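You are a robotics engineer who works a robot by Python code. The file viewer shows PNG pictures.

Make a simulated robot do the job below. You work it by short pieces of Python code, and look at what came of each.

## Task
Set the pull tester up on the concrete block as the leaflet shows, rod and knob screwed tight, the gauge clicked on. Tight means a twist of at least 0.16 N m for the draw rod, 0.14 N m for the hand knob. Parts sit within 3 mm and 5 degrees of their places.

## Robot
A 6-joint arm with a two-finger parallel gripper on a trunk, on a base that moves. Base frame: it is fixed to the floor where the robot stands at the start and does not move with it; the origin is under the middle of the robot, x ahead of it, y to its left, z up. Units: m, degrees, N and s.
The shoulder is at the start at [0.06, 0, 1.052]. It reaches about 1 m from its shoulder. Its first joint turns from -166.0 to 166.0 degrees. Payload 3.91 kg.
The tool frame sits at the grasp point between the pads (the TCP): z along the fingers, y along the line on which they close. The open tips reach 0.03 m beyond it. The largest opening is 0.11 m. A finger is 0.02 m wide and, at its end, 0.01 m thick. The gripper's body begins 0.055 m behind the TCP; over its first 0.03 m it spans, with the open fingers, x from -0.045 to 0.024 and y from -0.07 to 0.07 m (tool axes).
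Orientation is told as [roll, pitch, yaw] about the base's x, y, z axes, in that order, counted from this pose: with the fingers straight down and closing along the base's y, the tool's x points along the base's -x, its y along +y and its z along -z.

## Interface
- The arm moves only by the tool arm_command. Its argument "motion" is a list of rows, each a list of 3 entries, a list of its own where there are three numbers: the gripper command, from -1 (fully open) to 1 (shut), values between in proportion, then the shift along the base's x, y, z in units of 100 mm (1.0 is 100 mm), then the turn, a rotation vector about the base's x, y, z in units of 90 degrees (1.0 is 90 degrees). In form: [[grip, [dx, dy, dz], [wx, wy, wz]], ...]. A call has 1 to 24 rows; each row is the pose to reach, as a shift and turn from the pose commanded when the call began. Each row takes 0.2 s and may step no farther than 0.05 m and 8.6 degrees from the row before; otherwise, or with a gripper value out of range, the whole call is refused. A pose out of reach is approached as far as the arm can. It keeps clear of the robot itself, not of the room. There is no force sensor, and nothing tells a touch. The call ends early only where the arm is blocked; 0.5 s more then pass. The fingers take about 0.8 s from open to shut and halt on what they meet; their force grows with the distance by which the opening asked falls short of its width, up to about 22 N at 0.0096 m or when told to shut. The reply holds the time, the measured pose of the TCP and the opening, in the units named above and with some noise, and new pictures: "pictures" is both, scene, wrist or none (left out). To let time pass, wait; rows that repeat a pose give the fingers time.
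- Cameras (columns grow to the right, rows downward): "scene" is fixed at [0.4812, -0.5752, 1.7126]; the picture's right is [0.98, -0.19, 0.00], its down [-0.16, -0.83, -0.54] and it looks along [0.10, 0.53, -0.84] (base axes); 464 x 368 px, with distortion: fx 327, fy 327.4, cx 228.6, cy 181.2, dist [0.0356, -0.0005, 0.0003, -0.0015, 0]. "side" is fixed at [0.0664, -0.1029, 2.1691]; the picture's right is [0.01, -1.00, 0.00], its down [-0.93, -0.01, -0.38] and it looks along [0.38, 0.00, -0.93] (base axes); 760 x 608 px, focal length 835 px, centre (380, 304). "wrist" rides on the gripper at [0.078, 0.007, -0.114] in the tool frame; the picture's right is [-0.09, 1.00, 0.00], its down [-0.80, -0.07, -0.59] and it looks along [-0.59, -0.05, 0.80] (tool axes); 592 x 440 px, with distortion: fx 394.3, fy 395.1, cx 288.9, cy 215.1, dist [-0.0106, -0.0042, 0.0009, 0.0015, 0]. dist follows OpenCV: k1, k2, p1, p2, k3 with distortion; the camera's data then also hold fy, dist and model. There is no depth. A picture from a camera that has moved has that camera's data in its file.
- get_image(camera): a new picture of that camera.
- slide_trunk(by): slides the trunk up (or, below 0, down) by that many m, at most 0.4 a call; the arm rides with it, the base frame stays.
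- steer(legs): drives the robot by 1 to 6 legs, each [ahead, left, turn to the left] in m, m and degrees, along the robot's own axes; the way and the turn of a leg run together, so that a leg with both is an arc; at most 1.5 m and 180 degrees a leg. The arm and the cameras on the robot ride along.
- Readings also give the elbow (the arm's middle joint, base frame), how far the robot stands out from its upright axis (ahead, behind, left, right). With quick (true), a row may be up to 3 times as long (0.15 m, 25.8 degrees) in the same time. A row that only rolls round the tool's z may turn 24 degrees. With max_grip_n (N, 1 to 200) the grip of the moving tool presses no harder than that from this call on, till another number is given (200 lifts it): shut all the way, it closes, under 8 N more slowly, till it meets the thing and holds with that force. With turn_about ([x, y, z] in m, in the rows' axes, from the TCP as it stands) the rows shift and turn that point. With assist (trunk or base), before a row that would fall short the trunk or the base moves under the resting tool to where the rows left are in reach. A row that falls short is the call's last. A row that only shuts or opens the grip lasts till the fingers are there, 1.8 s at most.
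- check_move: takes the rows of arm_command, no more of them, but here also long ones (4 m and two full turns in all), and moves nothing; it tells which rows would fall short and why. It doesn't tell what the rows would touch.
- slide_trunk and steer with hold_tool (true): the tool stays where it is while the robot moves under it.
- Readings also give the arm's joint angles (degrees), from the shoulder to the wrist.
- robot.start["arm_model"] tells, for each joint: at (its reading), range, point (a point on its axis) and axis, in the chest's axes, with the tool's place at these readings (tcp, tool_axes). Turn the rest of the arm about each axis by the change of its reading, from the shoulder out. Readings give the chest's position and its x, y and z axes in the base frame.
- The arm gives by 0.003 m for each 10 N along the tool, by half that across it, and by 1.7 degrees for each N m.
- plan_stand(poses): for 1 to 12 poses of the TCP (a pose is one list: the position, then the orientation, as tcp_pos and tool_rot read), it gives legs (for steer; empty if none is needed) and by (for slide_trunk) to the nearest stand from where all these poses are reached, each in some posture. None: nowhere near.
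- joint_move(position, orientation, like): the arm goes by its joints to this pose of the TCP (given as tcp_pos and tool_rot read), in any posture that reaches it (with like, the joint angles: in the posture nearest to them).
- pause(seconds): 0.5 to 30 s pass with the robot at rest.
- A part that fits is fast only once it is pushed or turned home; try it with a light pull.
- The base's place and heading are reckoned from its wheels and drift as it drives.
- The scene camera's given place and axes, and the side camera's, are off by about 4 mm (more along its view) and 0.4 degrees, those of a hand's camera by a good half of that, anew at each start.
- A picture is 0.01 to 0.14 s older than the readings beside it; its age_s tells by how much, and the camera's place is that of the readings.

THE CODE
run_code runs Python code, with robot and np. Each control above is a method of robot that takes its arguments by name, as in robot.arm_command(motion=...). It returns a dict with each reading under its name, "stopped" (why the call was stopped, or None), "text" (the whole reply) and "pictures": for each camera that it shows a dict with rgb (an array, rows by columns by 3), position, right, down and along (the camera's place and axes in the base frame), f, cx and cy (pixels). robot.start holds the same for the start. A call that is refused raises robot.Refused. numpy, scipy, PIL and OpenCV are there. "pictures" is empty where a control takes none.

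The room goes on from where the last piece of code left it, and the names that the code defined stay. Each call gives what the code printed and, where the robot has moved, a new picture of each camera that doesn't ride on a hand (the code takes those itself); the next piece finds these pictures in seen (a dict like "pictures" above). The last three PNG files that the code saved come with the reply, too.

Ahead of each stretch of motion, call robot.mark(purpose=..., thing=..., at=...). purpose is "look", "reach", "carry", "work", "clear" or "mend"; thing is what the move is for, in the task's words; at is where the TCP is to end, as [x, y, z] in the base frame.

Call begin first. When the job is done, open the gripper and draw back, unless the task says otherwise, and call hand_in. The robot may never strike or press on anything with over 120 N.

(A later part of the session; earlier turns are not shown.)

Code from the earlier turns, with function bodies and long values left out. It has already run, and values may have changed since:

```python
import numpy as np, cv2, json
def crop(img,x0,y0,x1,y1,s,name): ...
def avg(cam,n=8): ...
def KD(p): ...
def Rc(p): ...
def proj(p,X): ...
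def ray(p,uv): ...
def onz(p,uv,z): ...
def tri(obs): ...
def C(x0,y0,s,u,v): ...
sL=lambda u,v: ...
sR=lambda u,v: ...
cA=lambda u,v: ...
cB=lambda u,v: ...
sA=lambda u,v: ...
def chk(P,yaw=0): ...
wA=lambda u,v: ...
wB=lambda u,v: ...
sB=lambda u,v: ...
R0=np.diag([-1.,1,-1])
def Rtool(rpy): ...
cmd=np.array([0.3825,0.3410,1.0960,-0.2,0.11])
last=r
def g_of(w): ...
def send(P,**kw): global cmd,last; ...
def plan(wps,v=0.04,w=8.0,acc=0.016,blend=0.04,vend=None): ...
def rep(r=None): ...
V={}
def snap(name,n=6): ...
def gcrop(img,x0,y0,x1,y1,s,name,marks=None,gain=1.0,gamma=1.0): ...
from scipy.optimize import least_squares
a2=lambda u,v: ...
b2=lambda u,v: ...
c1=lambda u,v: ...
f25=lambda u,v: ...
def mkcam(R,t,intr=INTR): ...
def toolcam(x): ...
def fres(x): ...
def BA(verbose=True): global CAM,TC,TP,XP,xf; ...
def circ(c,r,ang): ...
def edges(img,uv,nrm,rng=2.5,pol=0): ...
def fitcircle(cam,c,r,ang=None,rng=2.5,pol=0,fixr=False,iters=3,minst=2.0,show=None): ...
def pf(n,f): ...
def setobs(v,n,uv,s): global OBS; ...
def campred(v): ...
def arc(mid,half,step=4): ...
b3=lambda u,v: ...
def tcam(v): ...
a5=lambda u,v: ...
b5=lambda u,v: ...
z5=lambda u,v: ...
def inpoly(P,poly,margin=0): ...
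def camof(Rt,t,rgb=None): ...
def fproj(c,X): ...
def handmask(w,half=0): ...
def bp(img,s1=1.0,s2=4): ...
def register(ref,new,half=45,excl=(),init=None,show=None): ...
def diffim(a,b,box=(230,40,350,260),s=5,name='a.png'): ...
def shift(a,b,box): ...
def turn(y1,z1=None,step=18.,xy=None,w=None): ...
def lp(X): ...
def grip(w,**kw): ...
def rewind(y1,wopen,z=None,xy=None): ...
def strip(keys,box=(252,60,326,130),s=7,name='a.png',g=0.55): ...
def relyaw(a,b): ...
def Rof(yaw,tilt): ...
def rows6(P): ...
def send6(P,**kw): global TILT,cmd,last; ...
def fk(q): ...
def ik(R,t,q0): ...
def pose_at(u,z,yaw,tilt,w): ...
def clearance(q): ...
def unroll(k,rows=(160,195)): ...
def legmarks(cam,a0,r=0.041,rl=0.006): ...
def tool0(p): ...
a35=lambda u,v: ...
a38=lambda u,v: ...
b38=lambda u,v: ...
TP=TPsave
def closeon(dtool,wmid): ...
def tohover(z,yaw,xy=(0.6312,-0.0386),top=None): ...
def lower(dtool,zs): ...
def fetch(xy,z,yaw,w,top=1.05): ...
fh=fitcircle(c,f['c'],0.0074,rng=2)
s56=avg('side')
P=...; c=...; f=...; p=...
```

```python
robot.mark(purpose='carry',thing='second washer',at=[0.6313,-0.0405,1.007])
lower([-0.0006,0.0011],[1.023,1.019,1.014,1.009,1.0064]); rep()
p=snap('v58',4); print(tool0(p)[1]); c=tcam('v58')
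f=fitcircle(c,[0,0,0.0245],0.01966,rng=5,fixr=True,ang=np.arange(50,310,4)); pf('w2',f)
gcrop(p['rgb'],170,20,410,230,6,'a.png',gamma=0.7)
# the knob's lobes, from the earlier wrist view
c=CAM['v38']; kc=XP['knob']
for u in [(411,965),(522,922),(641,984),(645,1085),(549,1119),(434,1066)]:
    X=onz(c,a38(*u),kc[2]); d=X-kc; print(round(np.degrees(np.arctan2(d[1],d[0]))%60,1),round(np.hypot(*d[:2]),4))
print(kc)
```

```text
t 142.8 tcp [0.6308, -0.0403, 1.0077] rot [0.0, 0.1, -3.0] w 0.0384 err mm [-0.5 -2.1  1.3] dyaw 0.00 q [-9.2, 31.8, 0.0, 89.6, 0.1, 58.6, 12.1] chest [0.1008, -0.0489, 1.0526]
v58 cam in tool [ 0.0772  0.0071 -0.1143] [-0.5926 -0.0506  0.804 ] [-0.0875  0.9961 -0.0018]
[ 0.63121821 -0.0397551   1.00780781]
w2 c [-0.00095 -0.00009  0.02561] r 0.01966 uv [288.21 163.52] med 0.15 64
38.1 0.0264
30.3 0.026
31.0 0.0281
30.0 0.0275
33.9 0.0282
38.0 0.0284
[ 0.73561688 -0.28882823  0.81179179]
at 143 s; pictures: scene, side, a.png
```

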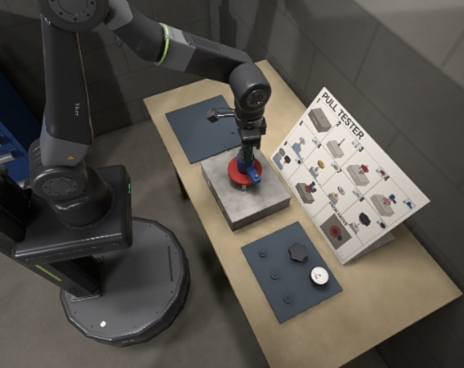

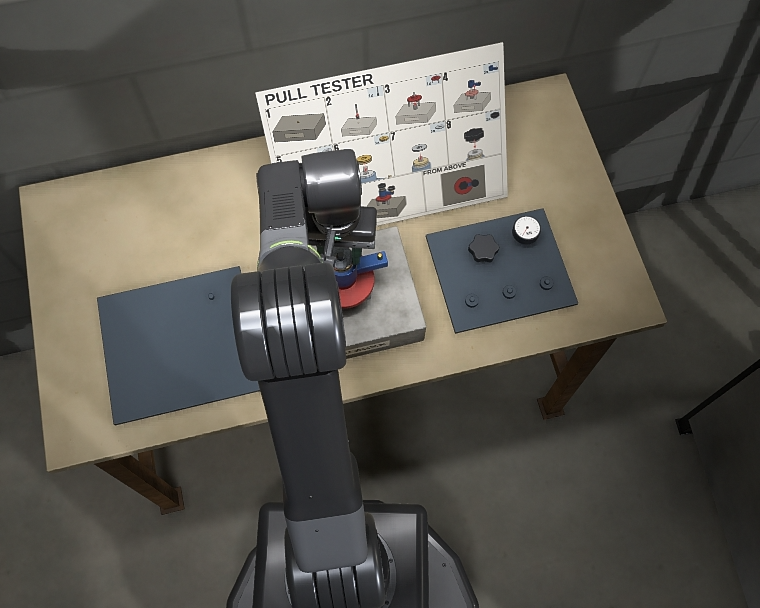

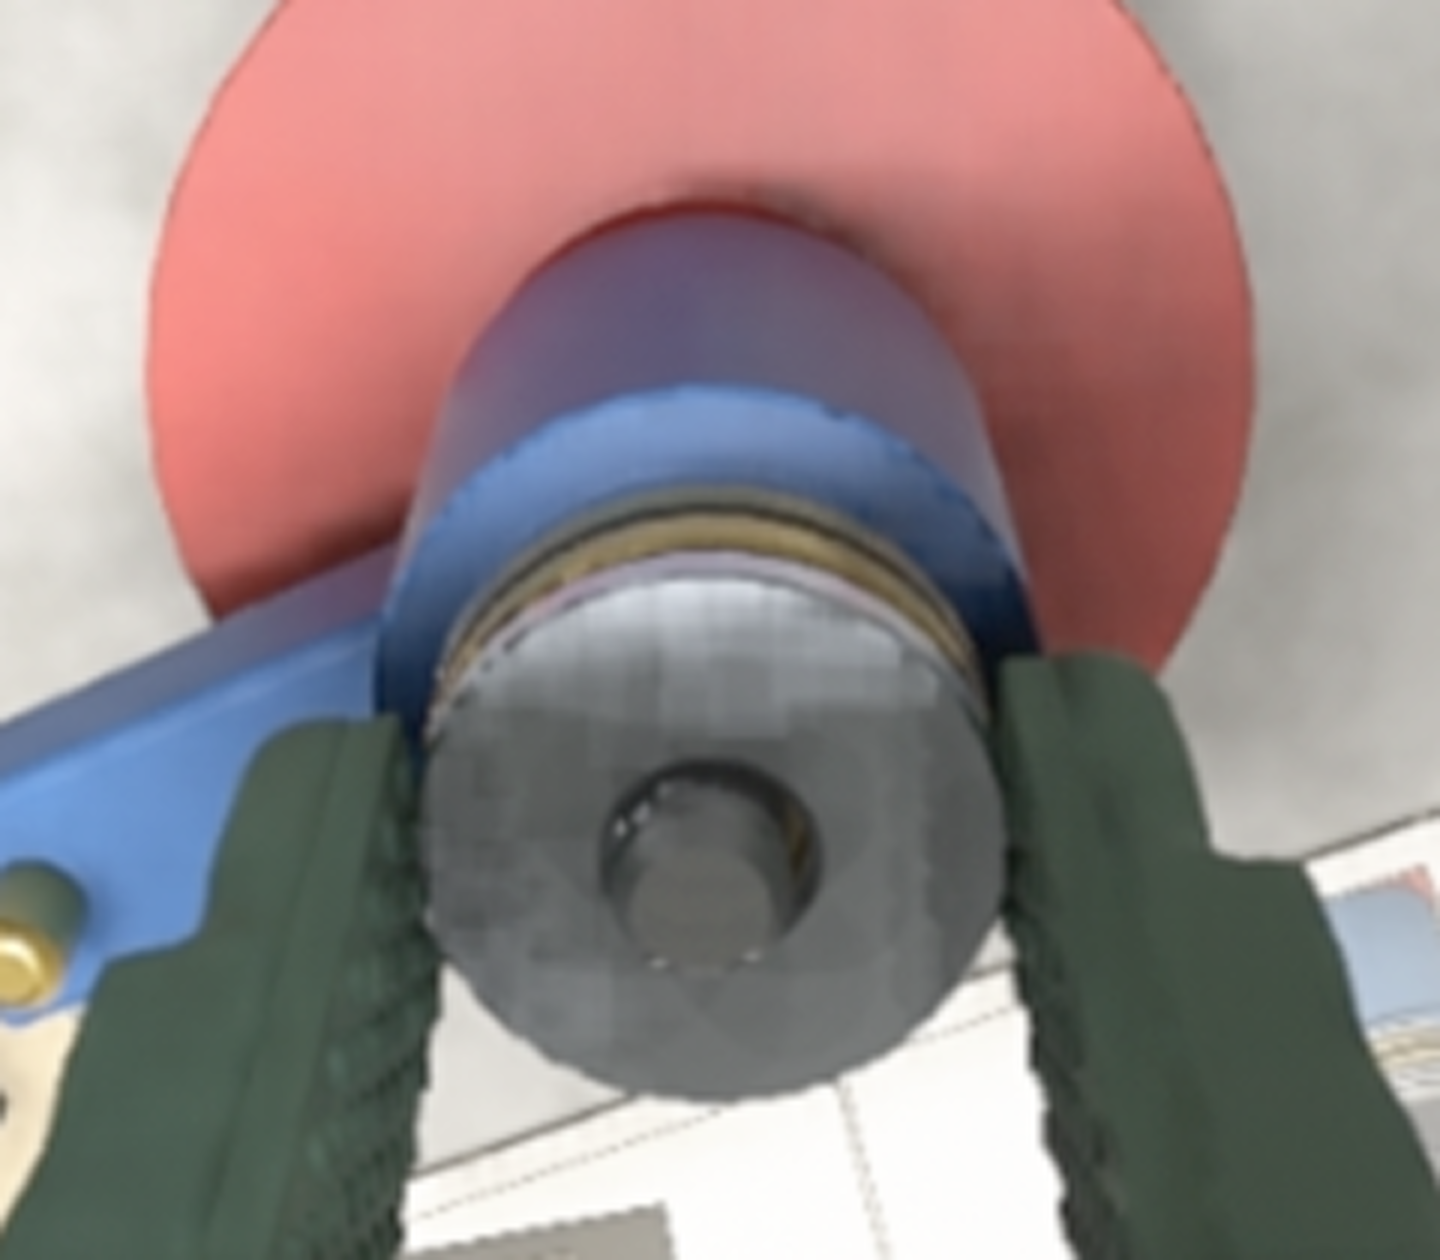

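```python
robot.mark(purpose='clear',thing='second washer',at=[0.631,-0.040,1.007])
grip(0.06); rep()
robot.mark(purpose='reach',thing='hand knob',at=[0.7356,-0.2888,0.858])
P=plan([[cmd[0],cmd[1],1.052,5,0.066],[0.735,-0.2865,0.98,76,0.074],[0.735,-0.2865,0.857,93,0.074]],v=0.04,w=8.3,acc=0.016,blend=[0.025,0.10],vend=0.008); print(len(P)); send(P); rep()
p=snap('v59'); print(tool0(p)[1]); gcrop(p['rgb'],0,0,592,300,2.5,'a.png',gamma=0.6); gcrop(p['rgb'],200,50,380,210,7,'c.png',gamma=0.55)
s59=avg('side'); gcrop(s59['rgb'],315,238,395,298,14,'b.png',gamma=0.9)
```

```text
t 143.6 tcp [0.6306, -0.0391, 1.006] rot [0.0, 0.2, -3.0] w 0.0603 err mm [-0.7 -0.9 -0.4] dyaw 0.00 q [-9.2, 32.0, 0.0, 89.7, 0.0, 58.4, 12.1] chest [0.1009, -0.0487, 1.0524]
15
t 147.6 tcp [0.7346, -0.2897, 0.8586] rot [0.0, -0.1, 93.0] w 0.0735 err mm [-0.4 -3.2  1.6] dyaw 0.00 q [16.6, 60.2, 0.0, 64.3, 0.2, 55.6, -109.8] chest [0.1019, -0.0506, 1.0522]
v59 cam in tool [ 0.078   0.008  -0.1124] [-0.5944 -0.0529  0.8024] [-0.0894  0.996  -0.0006]
[ 0.7339545  -0.2887197   0.85786339]
at 148 s; pictures: scene, side, a.png, c.png, b.png
```

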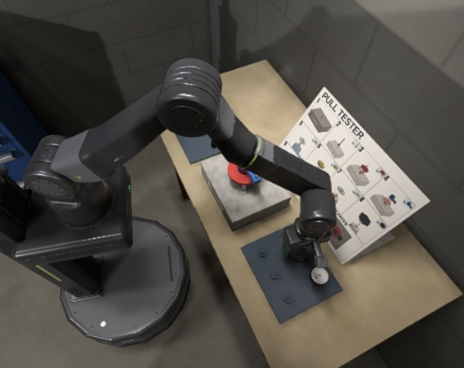

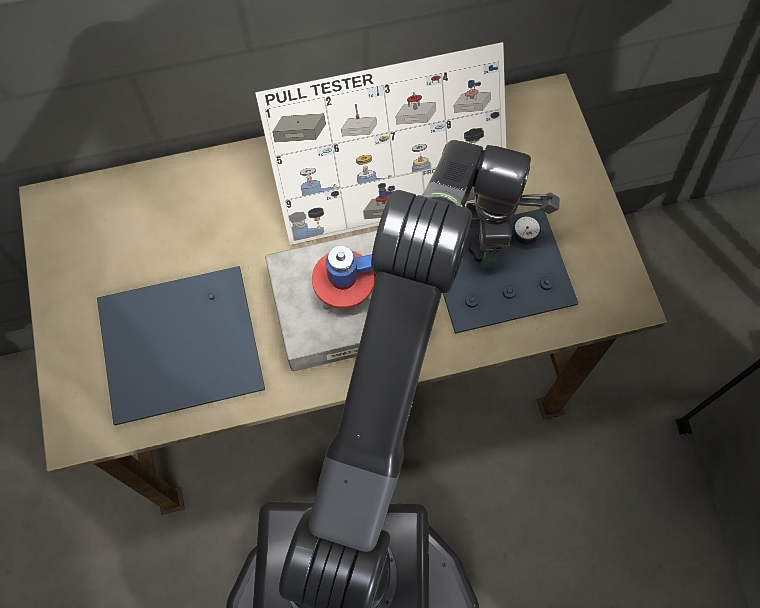

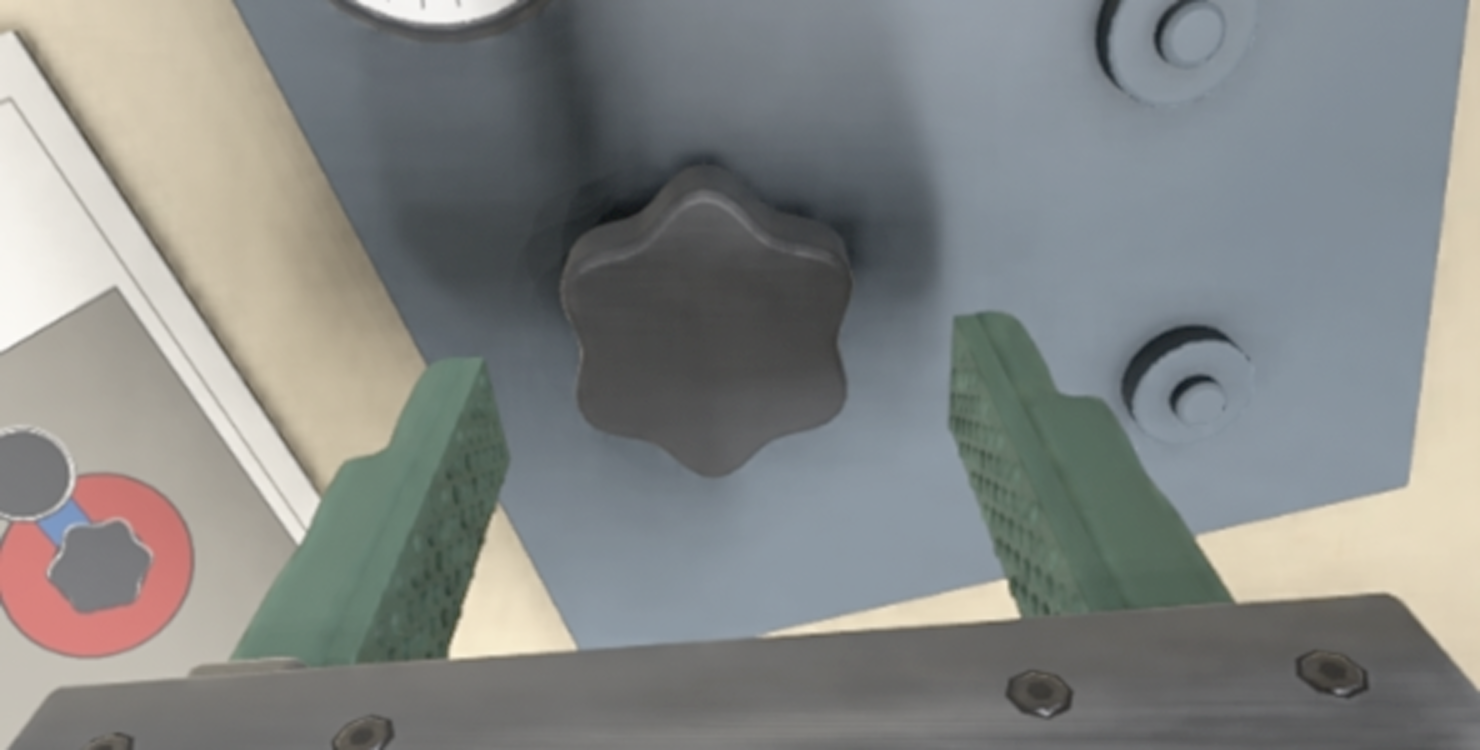

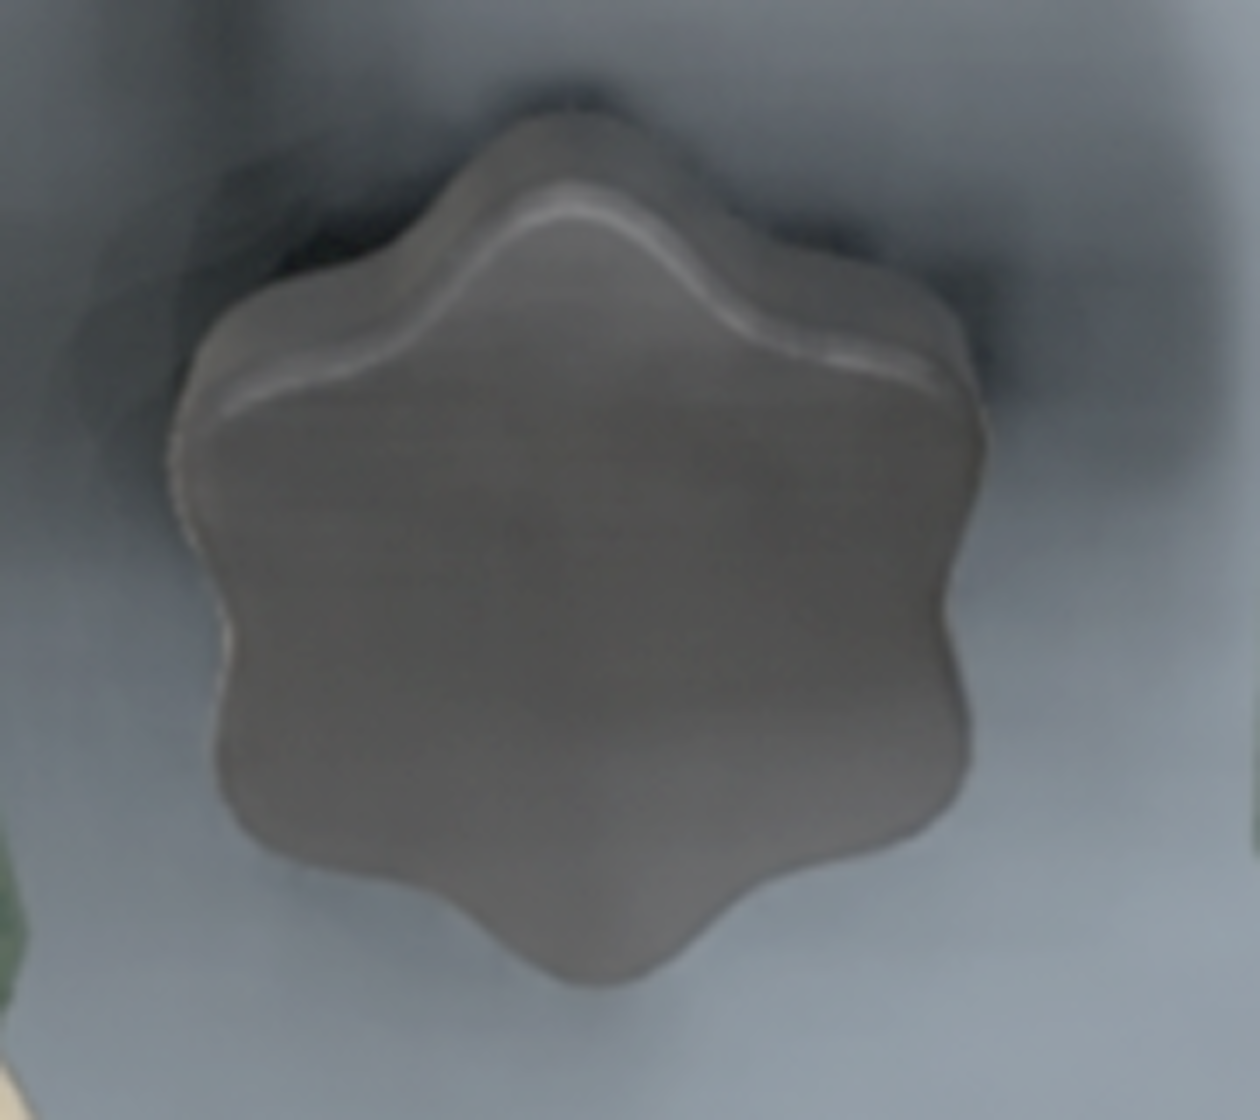

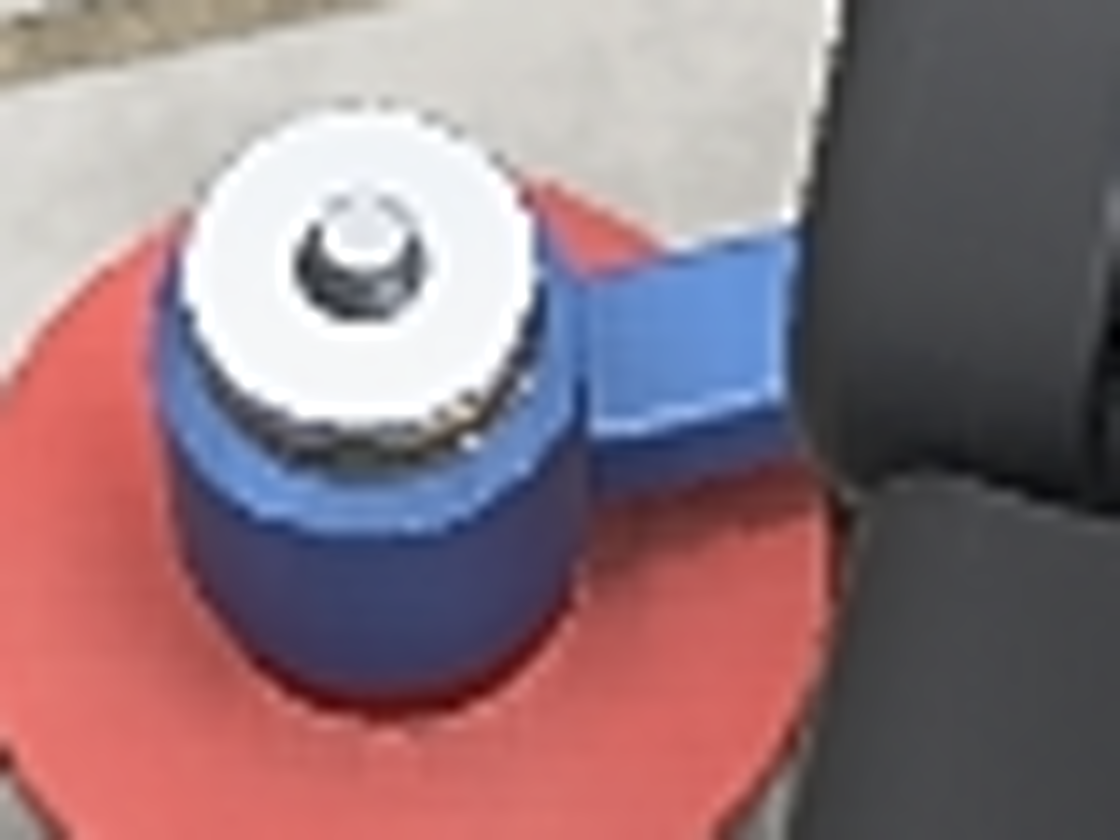

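```python
def star(x,z,ang):
    a=np.radians(ang); r=x[3]+x[4]*np.cos(6*(a-x[2]))+x[5]*np.cos(12*(a-x[2])); return np.c_[x[0]+r*np.cos(a),x[1]+r*np.sin(a),np.full(len(a),z)]
def fitstar(cam,x0,z,ang,rng=4,shape=None,z2=None,ang2=None):
    x=np.array(x0,float); ang=np.array(ang,float)
    def full(y): return (np.r_[y[:3],shape],y[3]) if shape is not None else (y,z)
    def model(y,d=0):
        xx,zz=full(y); P_=star(xx,zz,ang+d)
        if ang2 is not None: P_=np.r_[P_,star(xx,zz+z2,np.array(ang2,float)+d)]
        return proj(cam,P_)
    y=np.r_[x[:3],z] if shape is not None else x
    for it in range(4):
        uv=model(y); tg=model(y,0.3)-uv; n=np.c_[tg[:,1],-tg[:,0]]; n/=np.linalg.norm(n,axis=1)[:,None]
        e,st=edges(cam['rgb'],uv,n,rng if it<2 else 2); ok=st>1.5
        s=least_squares(lambda y:((model(y)-e)*n).sum(1)[ok],y,x_scale=1e-3,loss='cauchy',f_scale=0.4); y=s.x
    xx,zz=full(y); print('star c',np.round(xx[:2]*1000,2),'phi',round(np.degrees(xx[2]),2),'shape',np.round(xx[3:]*1000,2),'z',round(zz,4),'med',round(np.median(np.abs(s.fun)),2),ok.sum())
    return xx,zz,e[ok],model(y)
c=tcam('v59'); zk=0.8579-0.8118+0.001
KS,_,e,m=fitstar(c,[0.0,-0.002,0,0.0265,0.0025,0],zk,np.arange(60,301,2),rng=6)
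gcrop(V['v59']['rgb'],200,50,380,210,7,'c.png',[e,proj(c,star(KS,zk,np.arange(-60,60,3))),proj(c,star(KS,zk+0.013,np.arange(-60,60,3)))],gamma=0.55)
setobs('v59','knob',proj(c,[KS[0],KS[1],zk-0.001])[0],0.3); setobs('v59','matR_nearleft',f25(1409,487),0.6)
TPsave=dict(TP); BA(False); TPsave.update(TP); TP=TPsave
Rt,t=TP['v59']; print(t)
for n in ['knob','gauge']: print(n,XP[n],Rt.T@(XP[n]-t)*1000)
```

```text
star c [ 0.07 -2.18] phi 3.26 shape [25.27  2.48  0.  ] z 0.0471 med 0.11 119
[ 0.7338357  -0.28860591  0.85726502]
knob [ 0.73593914 -0.28881616  0.81188659] [ 0.42606977 -2.11496902 45.37638313]
gauge [ 0.76827563 -0.36633806  0.8256296 ] [ 79.43718739 -30.51865846  31.42513807]
at 148 s; pictures: c.png
```

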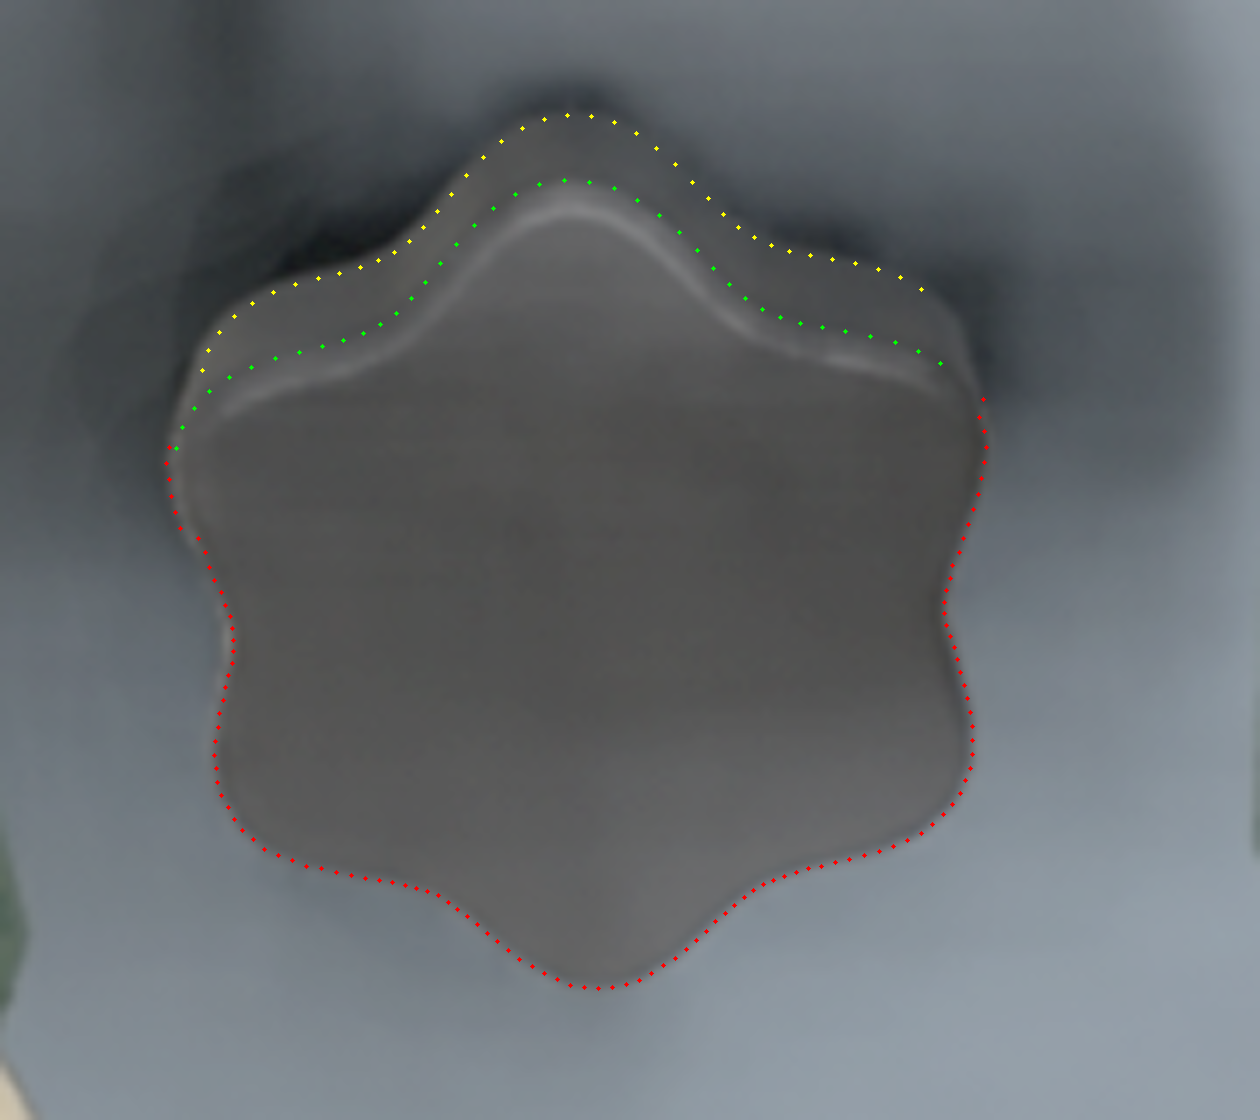

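```python
robot.mark(purpose='reach',thing='hand knob',at=[0.736,-0.2888,0.826])
send(plan([[0.7364,-0.2866,0.8255,89.7,0.062]],v=0.016,acc=0.01,vend=0.006)); rep()
p=snap('v60',4); t=tool0(p)[1]; print(t); c=tcam('v60')
xx,zz,e,m=fitstar(c,[0,0,0,*KS[3:]],t[2]-0.8109,np.arange(60,301,2),rng=7,shape=KS[3:])
gcrop(p['rgb'],150,60,430,270,5,'a.png',[e],gamma=0.6)
```

```text
t 149.3 tcp [0.7364, -0.2873, 0.8263] rot [0.2, 0.0, 90.1] w 0.0671 err mm [ 0.  -0.7  0.8] dyaw 0.40 q [16.3, 63.3, 0.0, 63.8, -0.1, 53.0, -106.4] chest [0.102, -0.0507, 1.0522]
v60 cam in tool [ 0.0783  0.0063 -0.1135] [-0.5927 -0.0529  0.8037] [-0.0892  0.996  -0.0002]
[ 0.73678129 -0.28679593  0.82640232]
star c [1.6 0.5] phi 0.36 shape [25.27  2.48  0.  ] z 0.0154 med 0.21 121
at 149 s; pictures: scene, side, a.png
```

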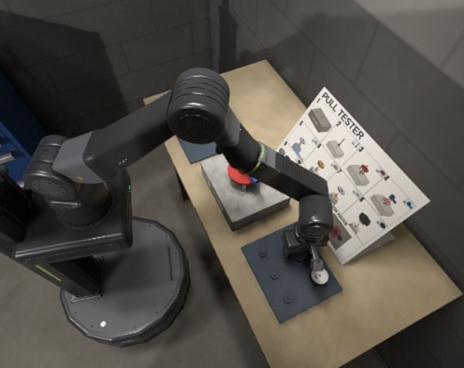

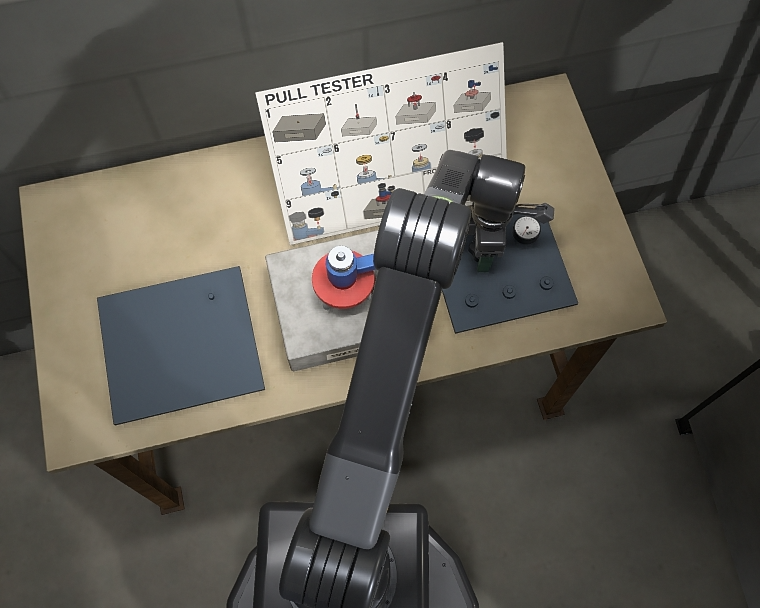

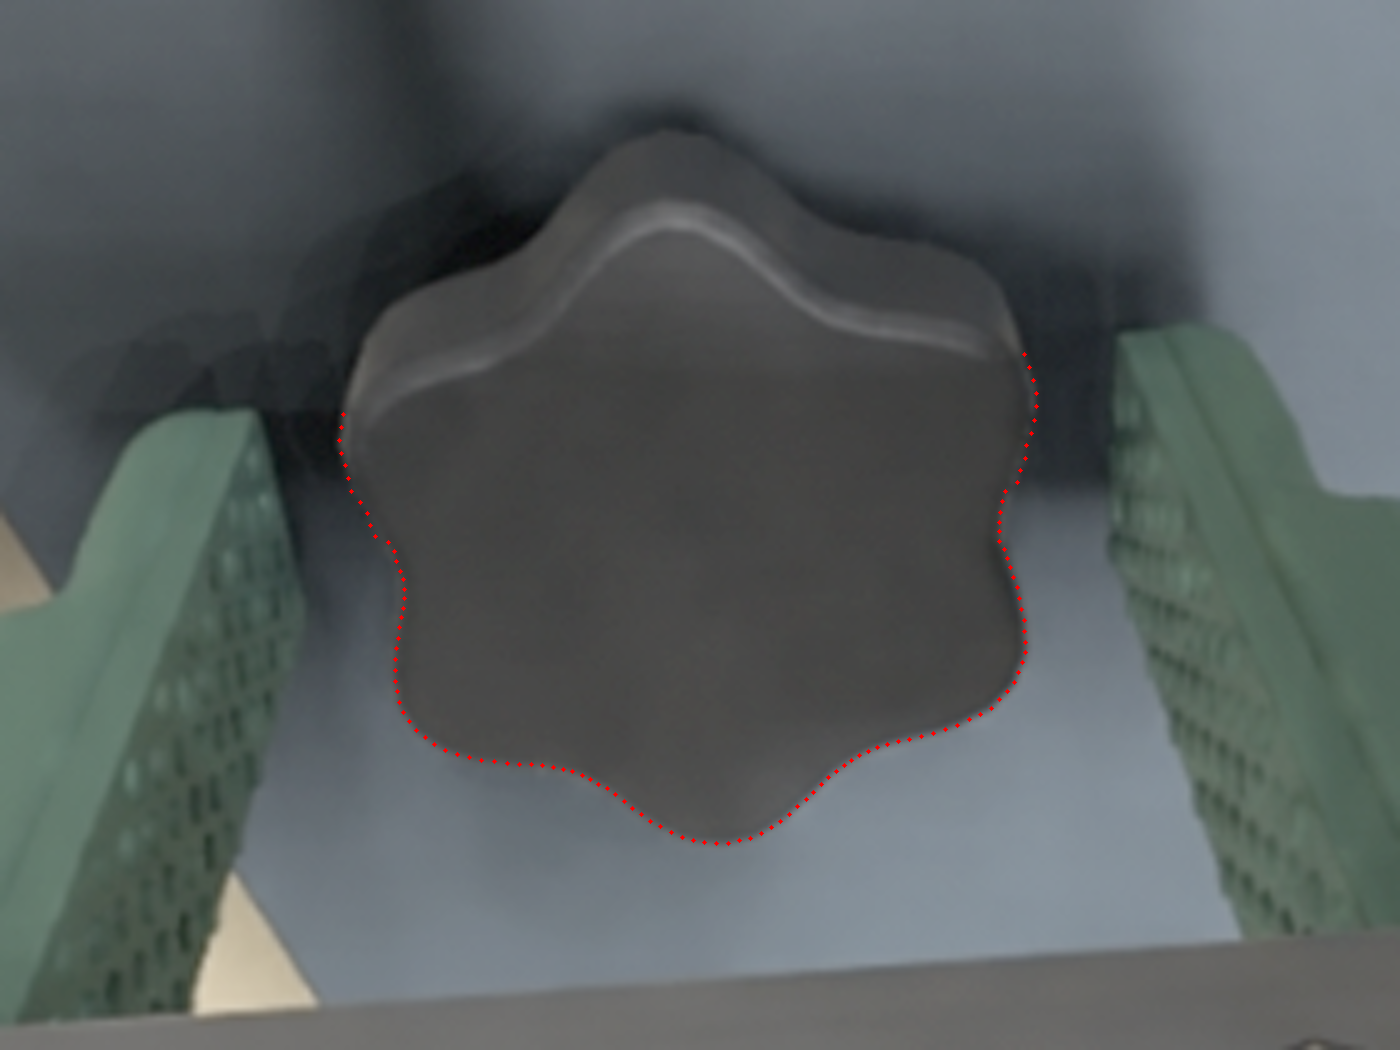

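```python
robot.mark(purpose='carry',thing='hand knob',at=[0.6315,-0.0405,1.040])
closeon([0.0016,0.0005,0],0.054); rep()
p=snap('v61',3); print(tool0(p)[1]); xx,zz,e,m=fitstar(tcam('v61'),[0,0,0,*KS[3:]],0.0154,np.r_[np.arange(120,241,2),np.arange(56,66,2),np.arange(296,306,2)],rng=4,shape=KS[3:])
if abs(last['grip_width']-0.049)<0.005:
    P=tohover(1.0395,175,xy=(0.6309,-0.0390)); print(np.round(P,3)); send(P); rep()
    p=snap('v62'); t=tool0(p)[1]; print(t); c=tcam('v62')
    xx,zz,e,m=fitstar(c,[0,0,0,*KS[3:]],0.0154,np.r_[np.arange(120,241,2),np.arange(56,66,2),np.arange(296,306,2)],rng=4,shape=KS[3:])
    fc=fitcircle(c,[0,0,t[2]-0.9622],0.025,ang=arc(0,60),rng=6); pf('cell',fc)
    fp=fitcircle(c,[0,0,t[2]-0.9023],0.0518,ang=np.r_[arc(80,35),arc(-80,35)],rng=6); pf('plate',fp)
    gcrop(p['rgb'],170,20,410,230,6,'a.png',[e,fc['e']],gamma=0.6)
```

```text
t 150.4 tcp [0.7348, -0.2888, 0.8265] rot [0.0, -0.2, 89.6] w 0.0495 err mm [-1.1 -0.6  1. ] dyaw -0.10 q [16.6, 63.2, 0.0, 64.0, 0.1, 52.7, -106.3] chest [0.102, -0.0506, 1.0522]
v61 cam in tool [ 0.0775  0.0061 -0.1132] [-0.5914 -0.0512  0.8048] [-0.0881  0.9961 -0.0014]
[ 0.73528896 -0.2884808   0.82638947]
star c [1.49 0.03] phi 0.59 shape [25.27  2.48  0.  ] z 0.0147 med 0.1 70
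[[  0.736  -0.288   0.839  89.7     0.   ]
 [  0.736  -0.288   0.866  90.326   0.   ]
 [  0.734  -0.283   0.902  94.602   0.   ]
 [  0.731  -0.276   0.938 101.244   0.   ]
 [  0.727  -0.268   0.975 107.921   0.   ]
 [  0.722  -0.255   1.009 115.598   0.   ]
 [  0.714  -0.236   1.034 123.706   0.   ]
 [  0.703  -0.211   1.05  131.815   0.   ]
 [  0.691  -0.183   1.059 139.924   0.   ]
 [  0.678  -0.151   1.062 148.033   0.   ]
 [  0.664  -0.117   1.062 156.141   0.   ]
 [  0.651  -0.087   1.062 163.455   0.   ]
 [  0.641  -0.063   1.062 169.309   0.   ]
 [  0.633  -0.045   1.058 173.58    0.   ]
 [  0.631  -0.039   1.046 174.933   0.   ]
 [  0.631  -0.039   1.04  175.      0.   ]]
t 154.6 tcp [0.6305, -0.0387, 1.0408] rot [0.1, -0.1, 175.0] w 0.0495 err mm [-0.4  0.3  1.3] dyaw 0.00 q [-9.3, 29.1, 0.0, 87.4, 0.1, 63.5, -165.7] chest [0.1016, -0.0488, 1.0521]
v62 cam in tool [ 0.0786  0.0078 -0.1134] [-0.5909 -0.0584  0.8047] [-0.0911  0.9958  0.0052]
[ 0.63108723 -0.03859672  1.04062564]
star c [1.45 0.08] phi 0.46 shape [25.27  2.48  0.  ] z 0.0146 med 0.1 68
cell c [0.0004  0.00085 0.07843] r 0.02472 uv [289.79 110.08] med 0.15 30
plate c [-0.00009  0.00159  0.13833] r 0.05185 uv [290.75  74.57] med 0.10 29
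at 155 s; pictures: scene, side, a.png
```

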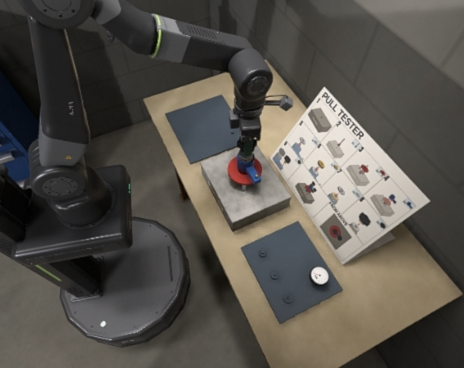

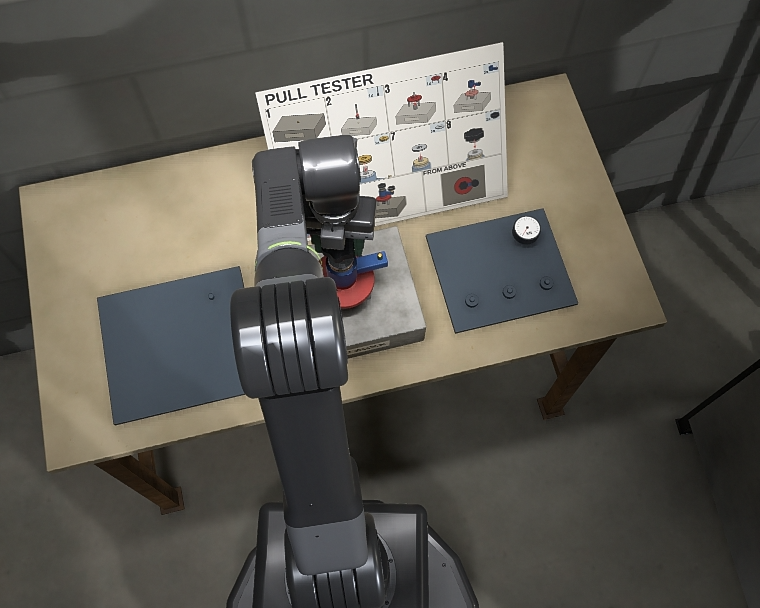

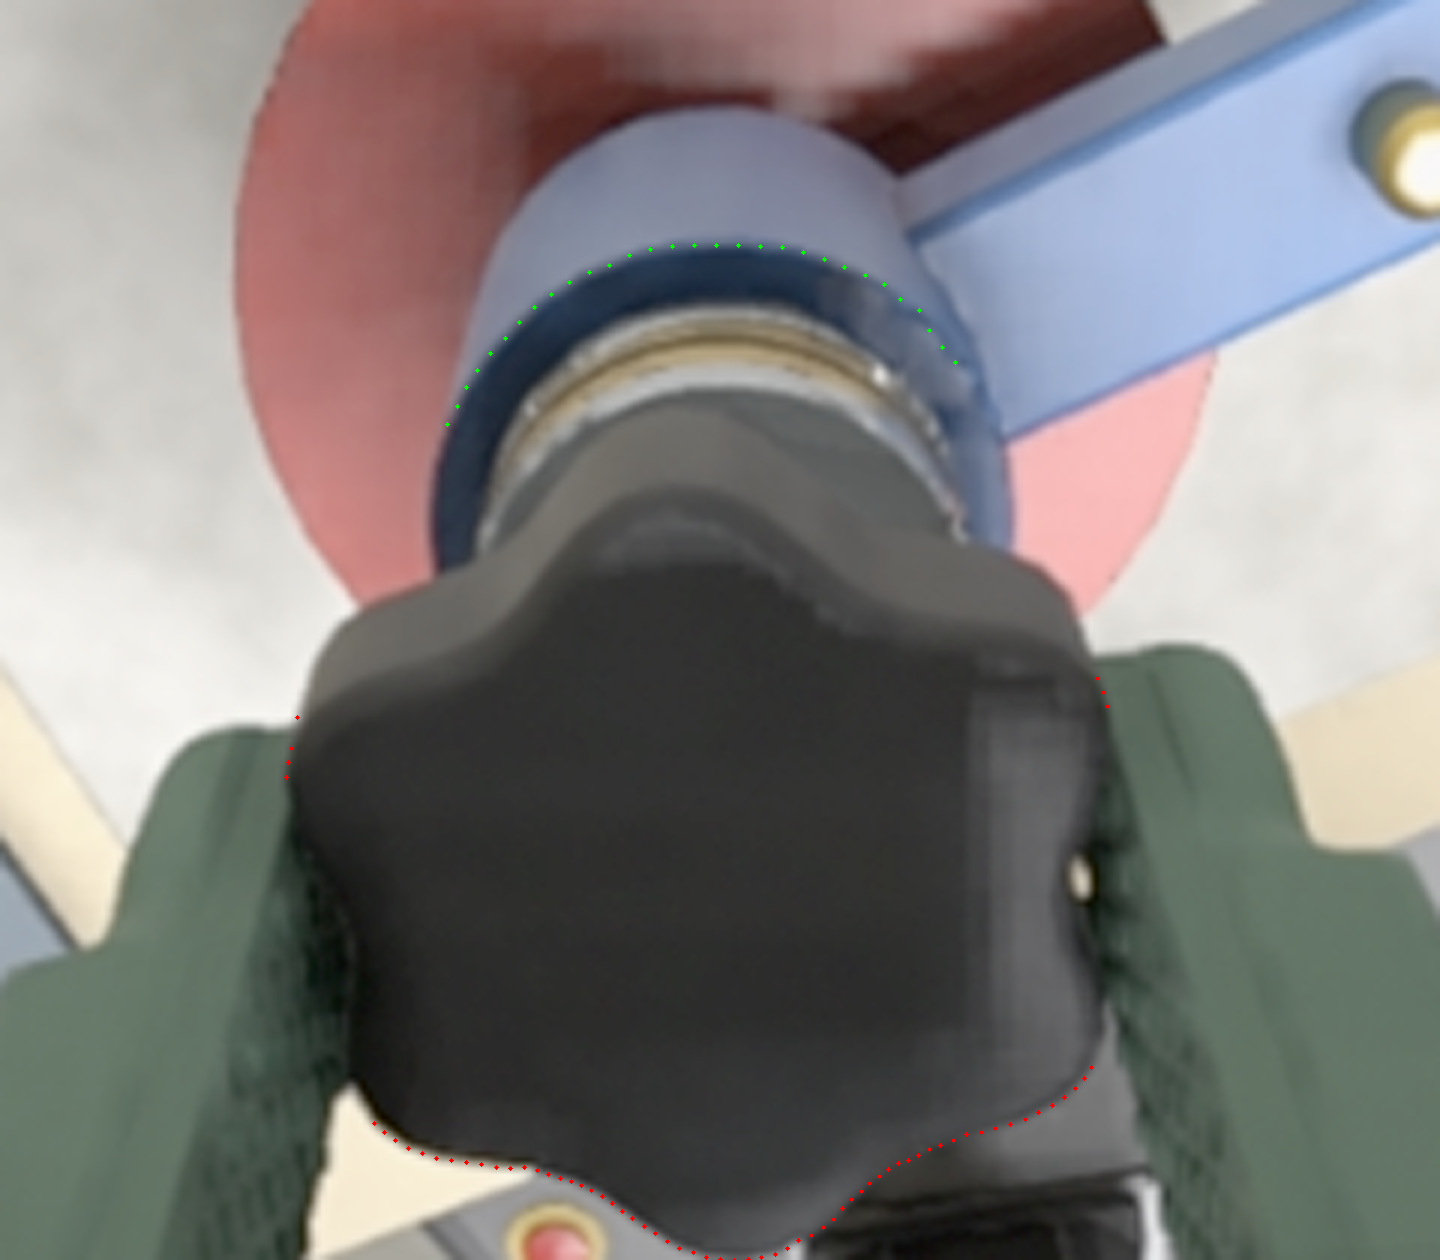

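```python
robot.mark(purpose='carry',thing='hand knob',at=[0.6305,-0.0404,1.027])
lower([-0.0006,0.0010],[1.036,1.0325,1.029,1.026,1.0245]); rep()
p=snap('v63',4); t=tool0(p)[1]; print(t); c=tcam('v63')
KA=np.r_[np.arange(120,241,2),np.arange(56,66,2),np.arange(296,306,2)]
xx,zz,e,m=fitstar(c,[0.001,0,0,*KS[3:]],0.0154,KA,rng=4,shape=KS[3:])
fc=fitcircle(c,[0,0,t[2]-0.9622],0.025,ang=arc(0,45),rng=4); pf('cell',fc)
Rt,t=register('v62','v63',half=130) if TP.setdefault('v62',tool0(V['v62'])) else None
gcrop(p['rgb'],170,20,410,230,6,'a.png',gamma=0.6)
```

```text
t 155.8 tcp [0.6289, -0.0405, 1.0291] rot [0.0, -0.1, 175.0] w 0.0495 err mm [-1.3 -0.6  4.6] dyaw 0.00 q [-9.0, 30.1, 0.0, 88.4, 0.1, 61.5, -166.0] chest [0.1011, -0.0485, 1.0522]
v63 cam in tool [ 0.0777  0.0074 -0.1131] [-0.5922 -0.0555  0.8038] [-0.0913  0.9958  0.0015]
[ 0.62968909 -0.04067852  1.02823535]
star c [1.44 0.07] phi 0.41 shape [25.27  2.48  0.  ] z 0.0147 med 0.1 67
cell c [ 0.00035 -0.00081  0.06604] r 0.02532 uv [286.47 120.26] med 0.10 23
v63 reg d [ 0.9   1.34 -0.61] [-0.1   0.06  0.08] pose [ 0.6306 -0.0393  1.0276] [  0.1   -0.12 174.94] tool-cmd [0.4 0.6 3.1] n 11752 med 0.053
at 156 s; pictures: scene, side, a.png
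```

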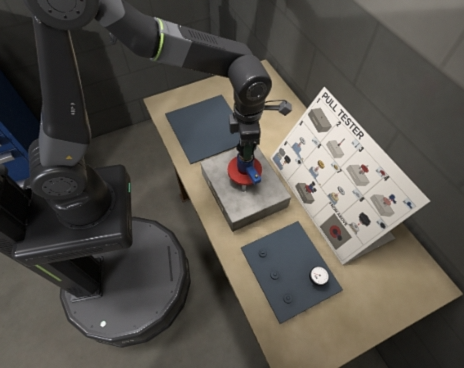

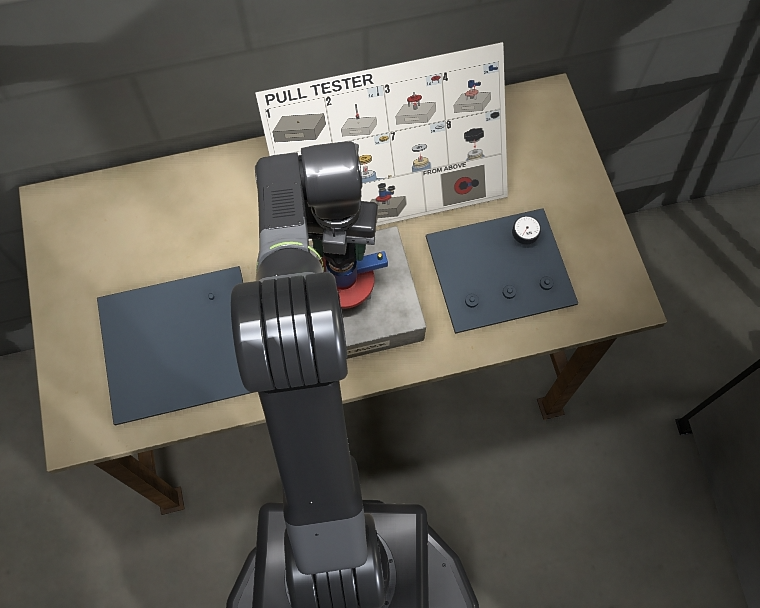

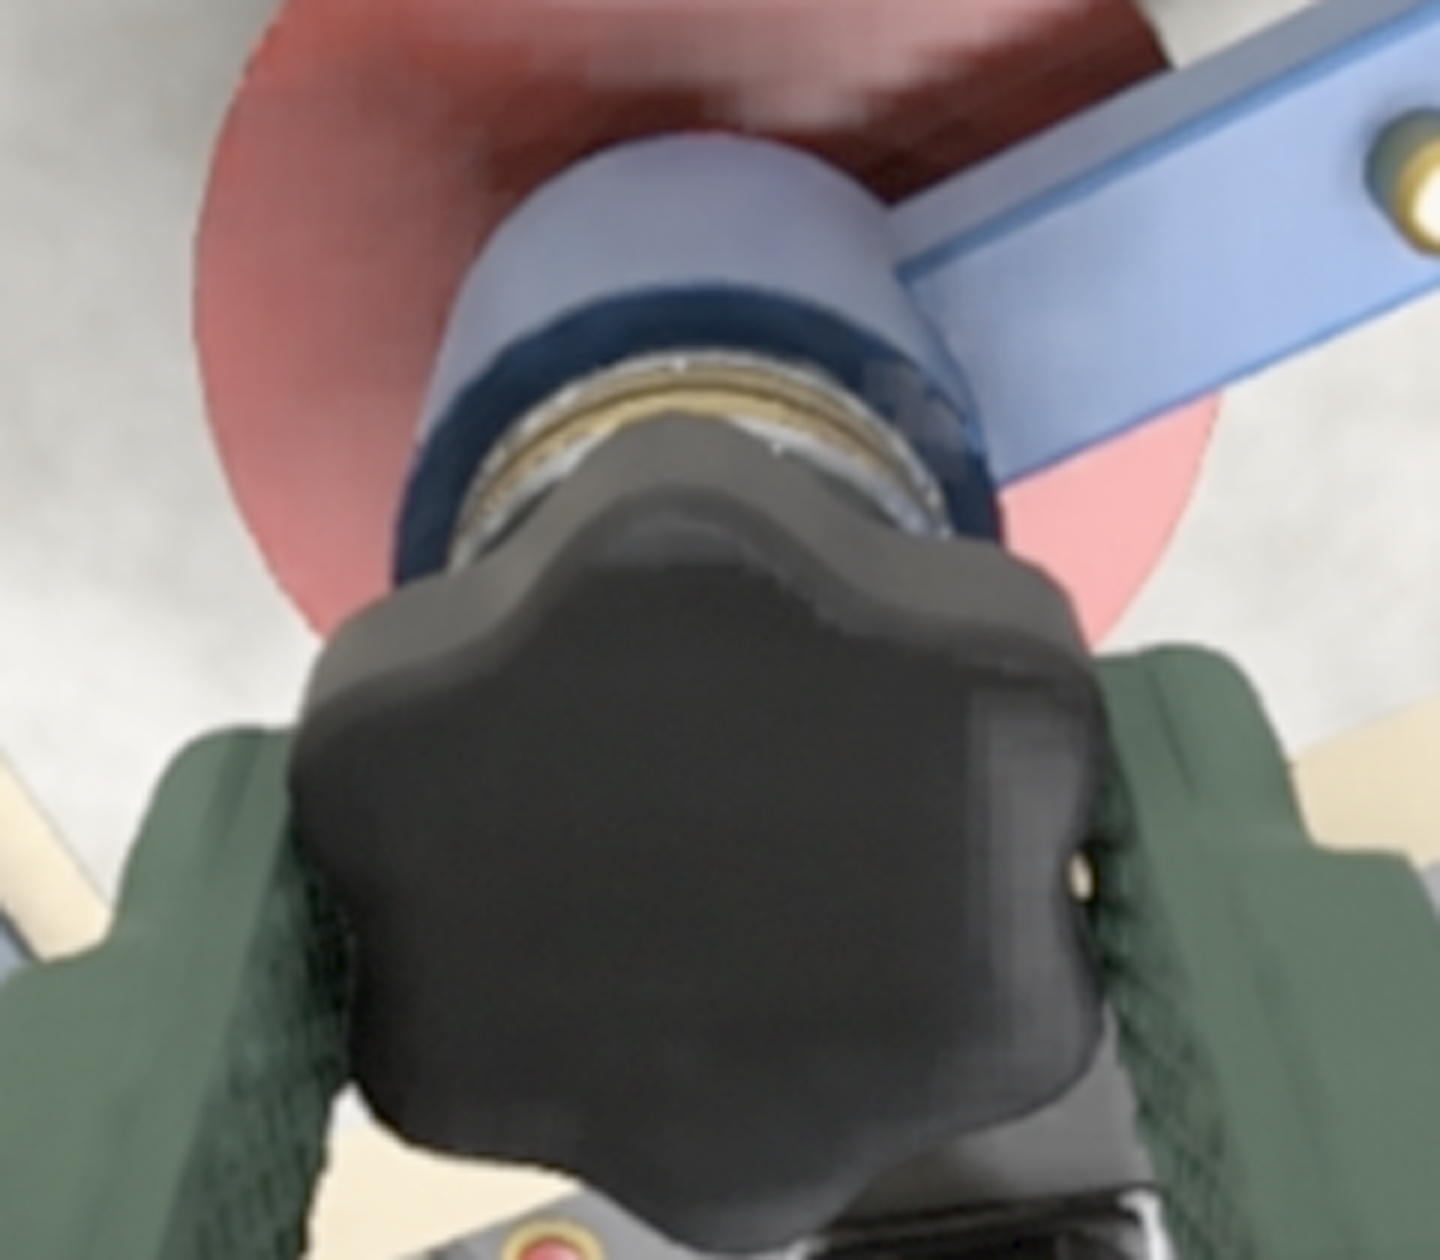

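```python
robot.mark(purpose='work',thing='hand knob',at=[0.6315,-0.0405,1.026])
A0=np.array([0.6313,-0.0396])
def kturn(y1,z1,e=(0,0),step=20.,A=None,**kw):
    A=A0 if A is None else A
    n=int(np.ceil(abs(y1-cmd[3])/step)); P=[]
    for y,z in zip(np.linspace(cmd[3],y1,n+1)[1:],np.linspace(cmd[2],z1,n+1)[1:]):
        d=(Rof(y,0).as_matrix()@R0)@np.array([e[0],e[1],0]); P.append([A[0]-d[0],A[1]-d[1],z,y,0])
    return send(P,**kw)
kturn(-160,1.0245,e=(0.0012,0)); rep()
p=snap('v64',4); t=tool0(p)[1]; print(t); c=tcam('v64')
xx,zz,e,m=fitstar(c,[0.001,0,0,*KS[3:]],0.0154,KA,rng=4,shape=KS[3:])
Rt,t=register('v63','v64',half=130)
gcrop(p['rgb'],0,0,592,300,2.5,'a.png',gamma=0.7)
```

```text
t 159.6 tcp [0.6304, -0.0406, 1.0269] rot [-0.1, -0.1, -159.9] w 0.0495 err mm [ 0.2 -0.6  2.4] dyaw 0.10 q [-9.0, 30.3, 0.0, 88.4, 0.1, 61.4, 168.8] chest [0.1011, -0.0486, 1.0517]
v64 cam in tool [ 0.0772  0.0081 -0.1129] [-0.5923 -0.0507  0.804 ] [-0.0877  0.9961 -0.0017]
[ 0.63067075 -0.0411588   1.02620146]
star c [ 1.3  -0.02] phi 0.46 shape [25.27  2.48  0.  ] z 0.0149 med 0.19 67
v64 reg d [ 0.74  1.55 -0.46] [-0.19  0.22  0.08] pose [ 0.6314 -0.0396  1.0257] [   0.09   -0.34 -159.86] tool-cmd [1.2 0.4 1.2] n 4293 med 0.307
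at 160 s; pictures: scene, side, a.png
```

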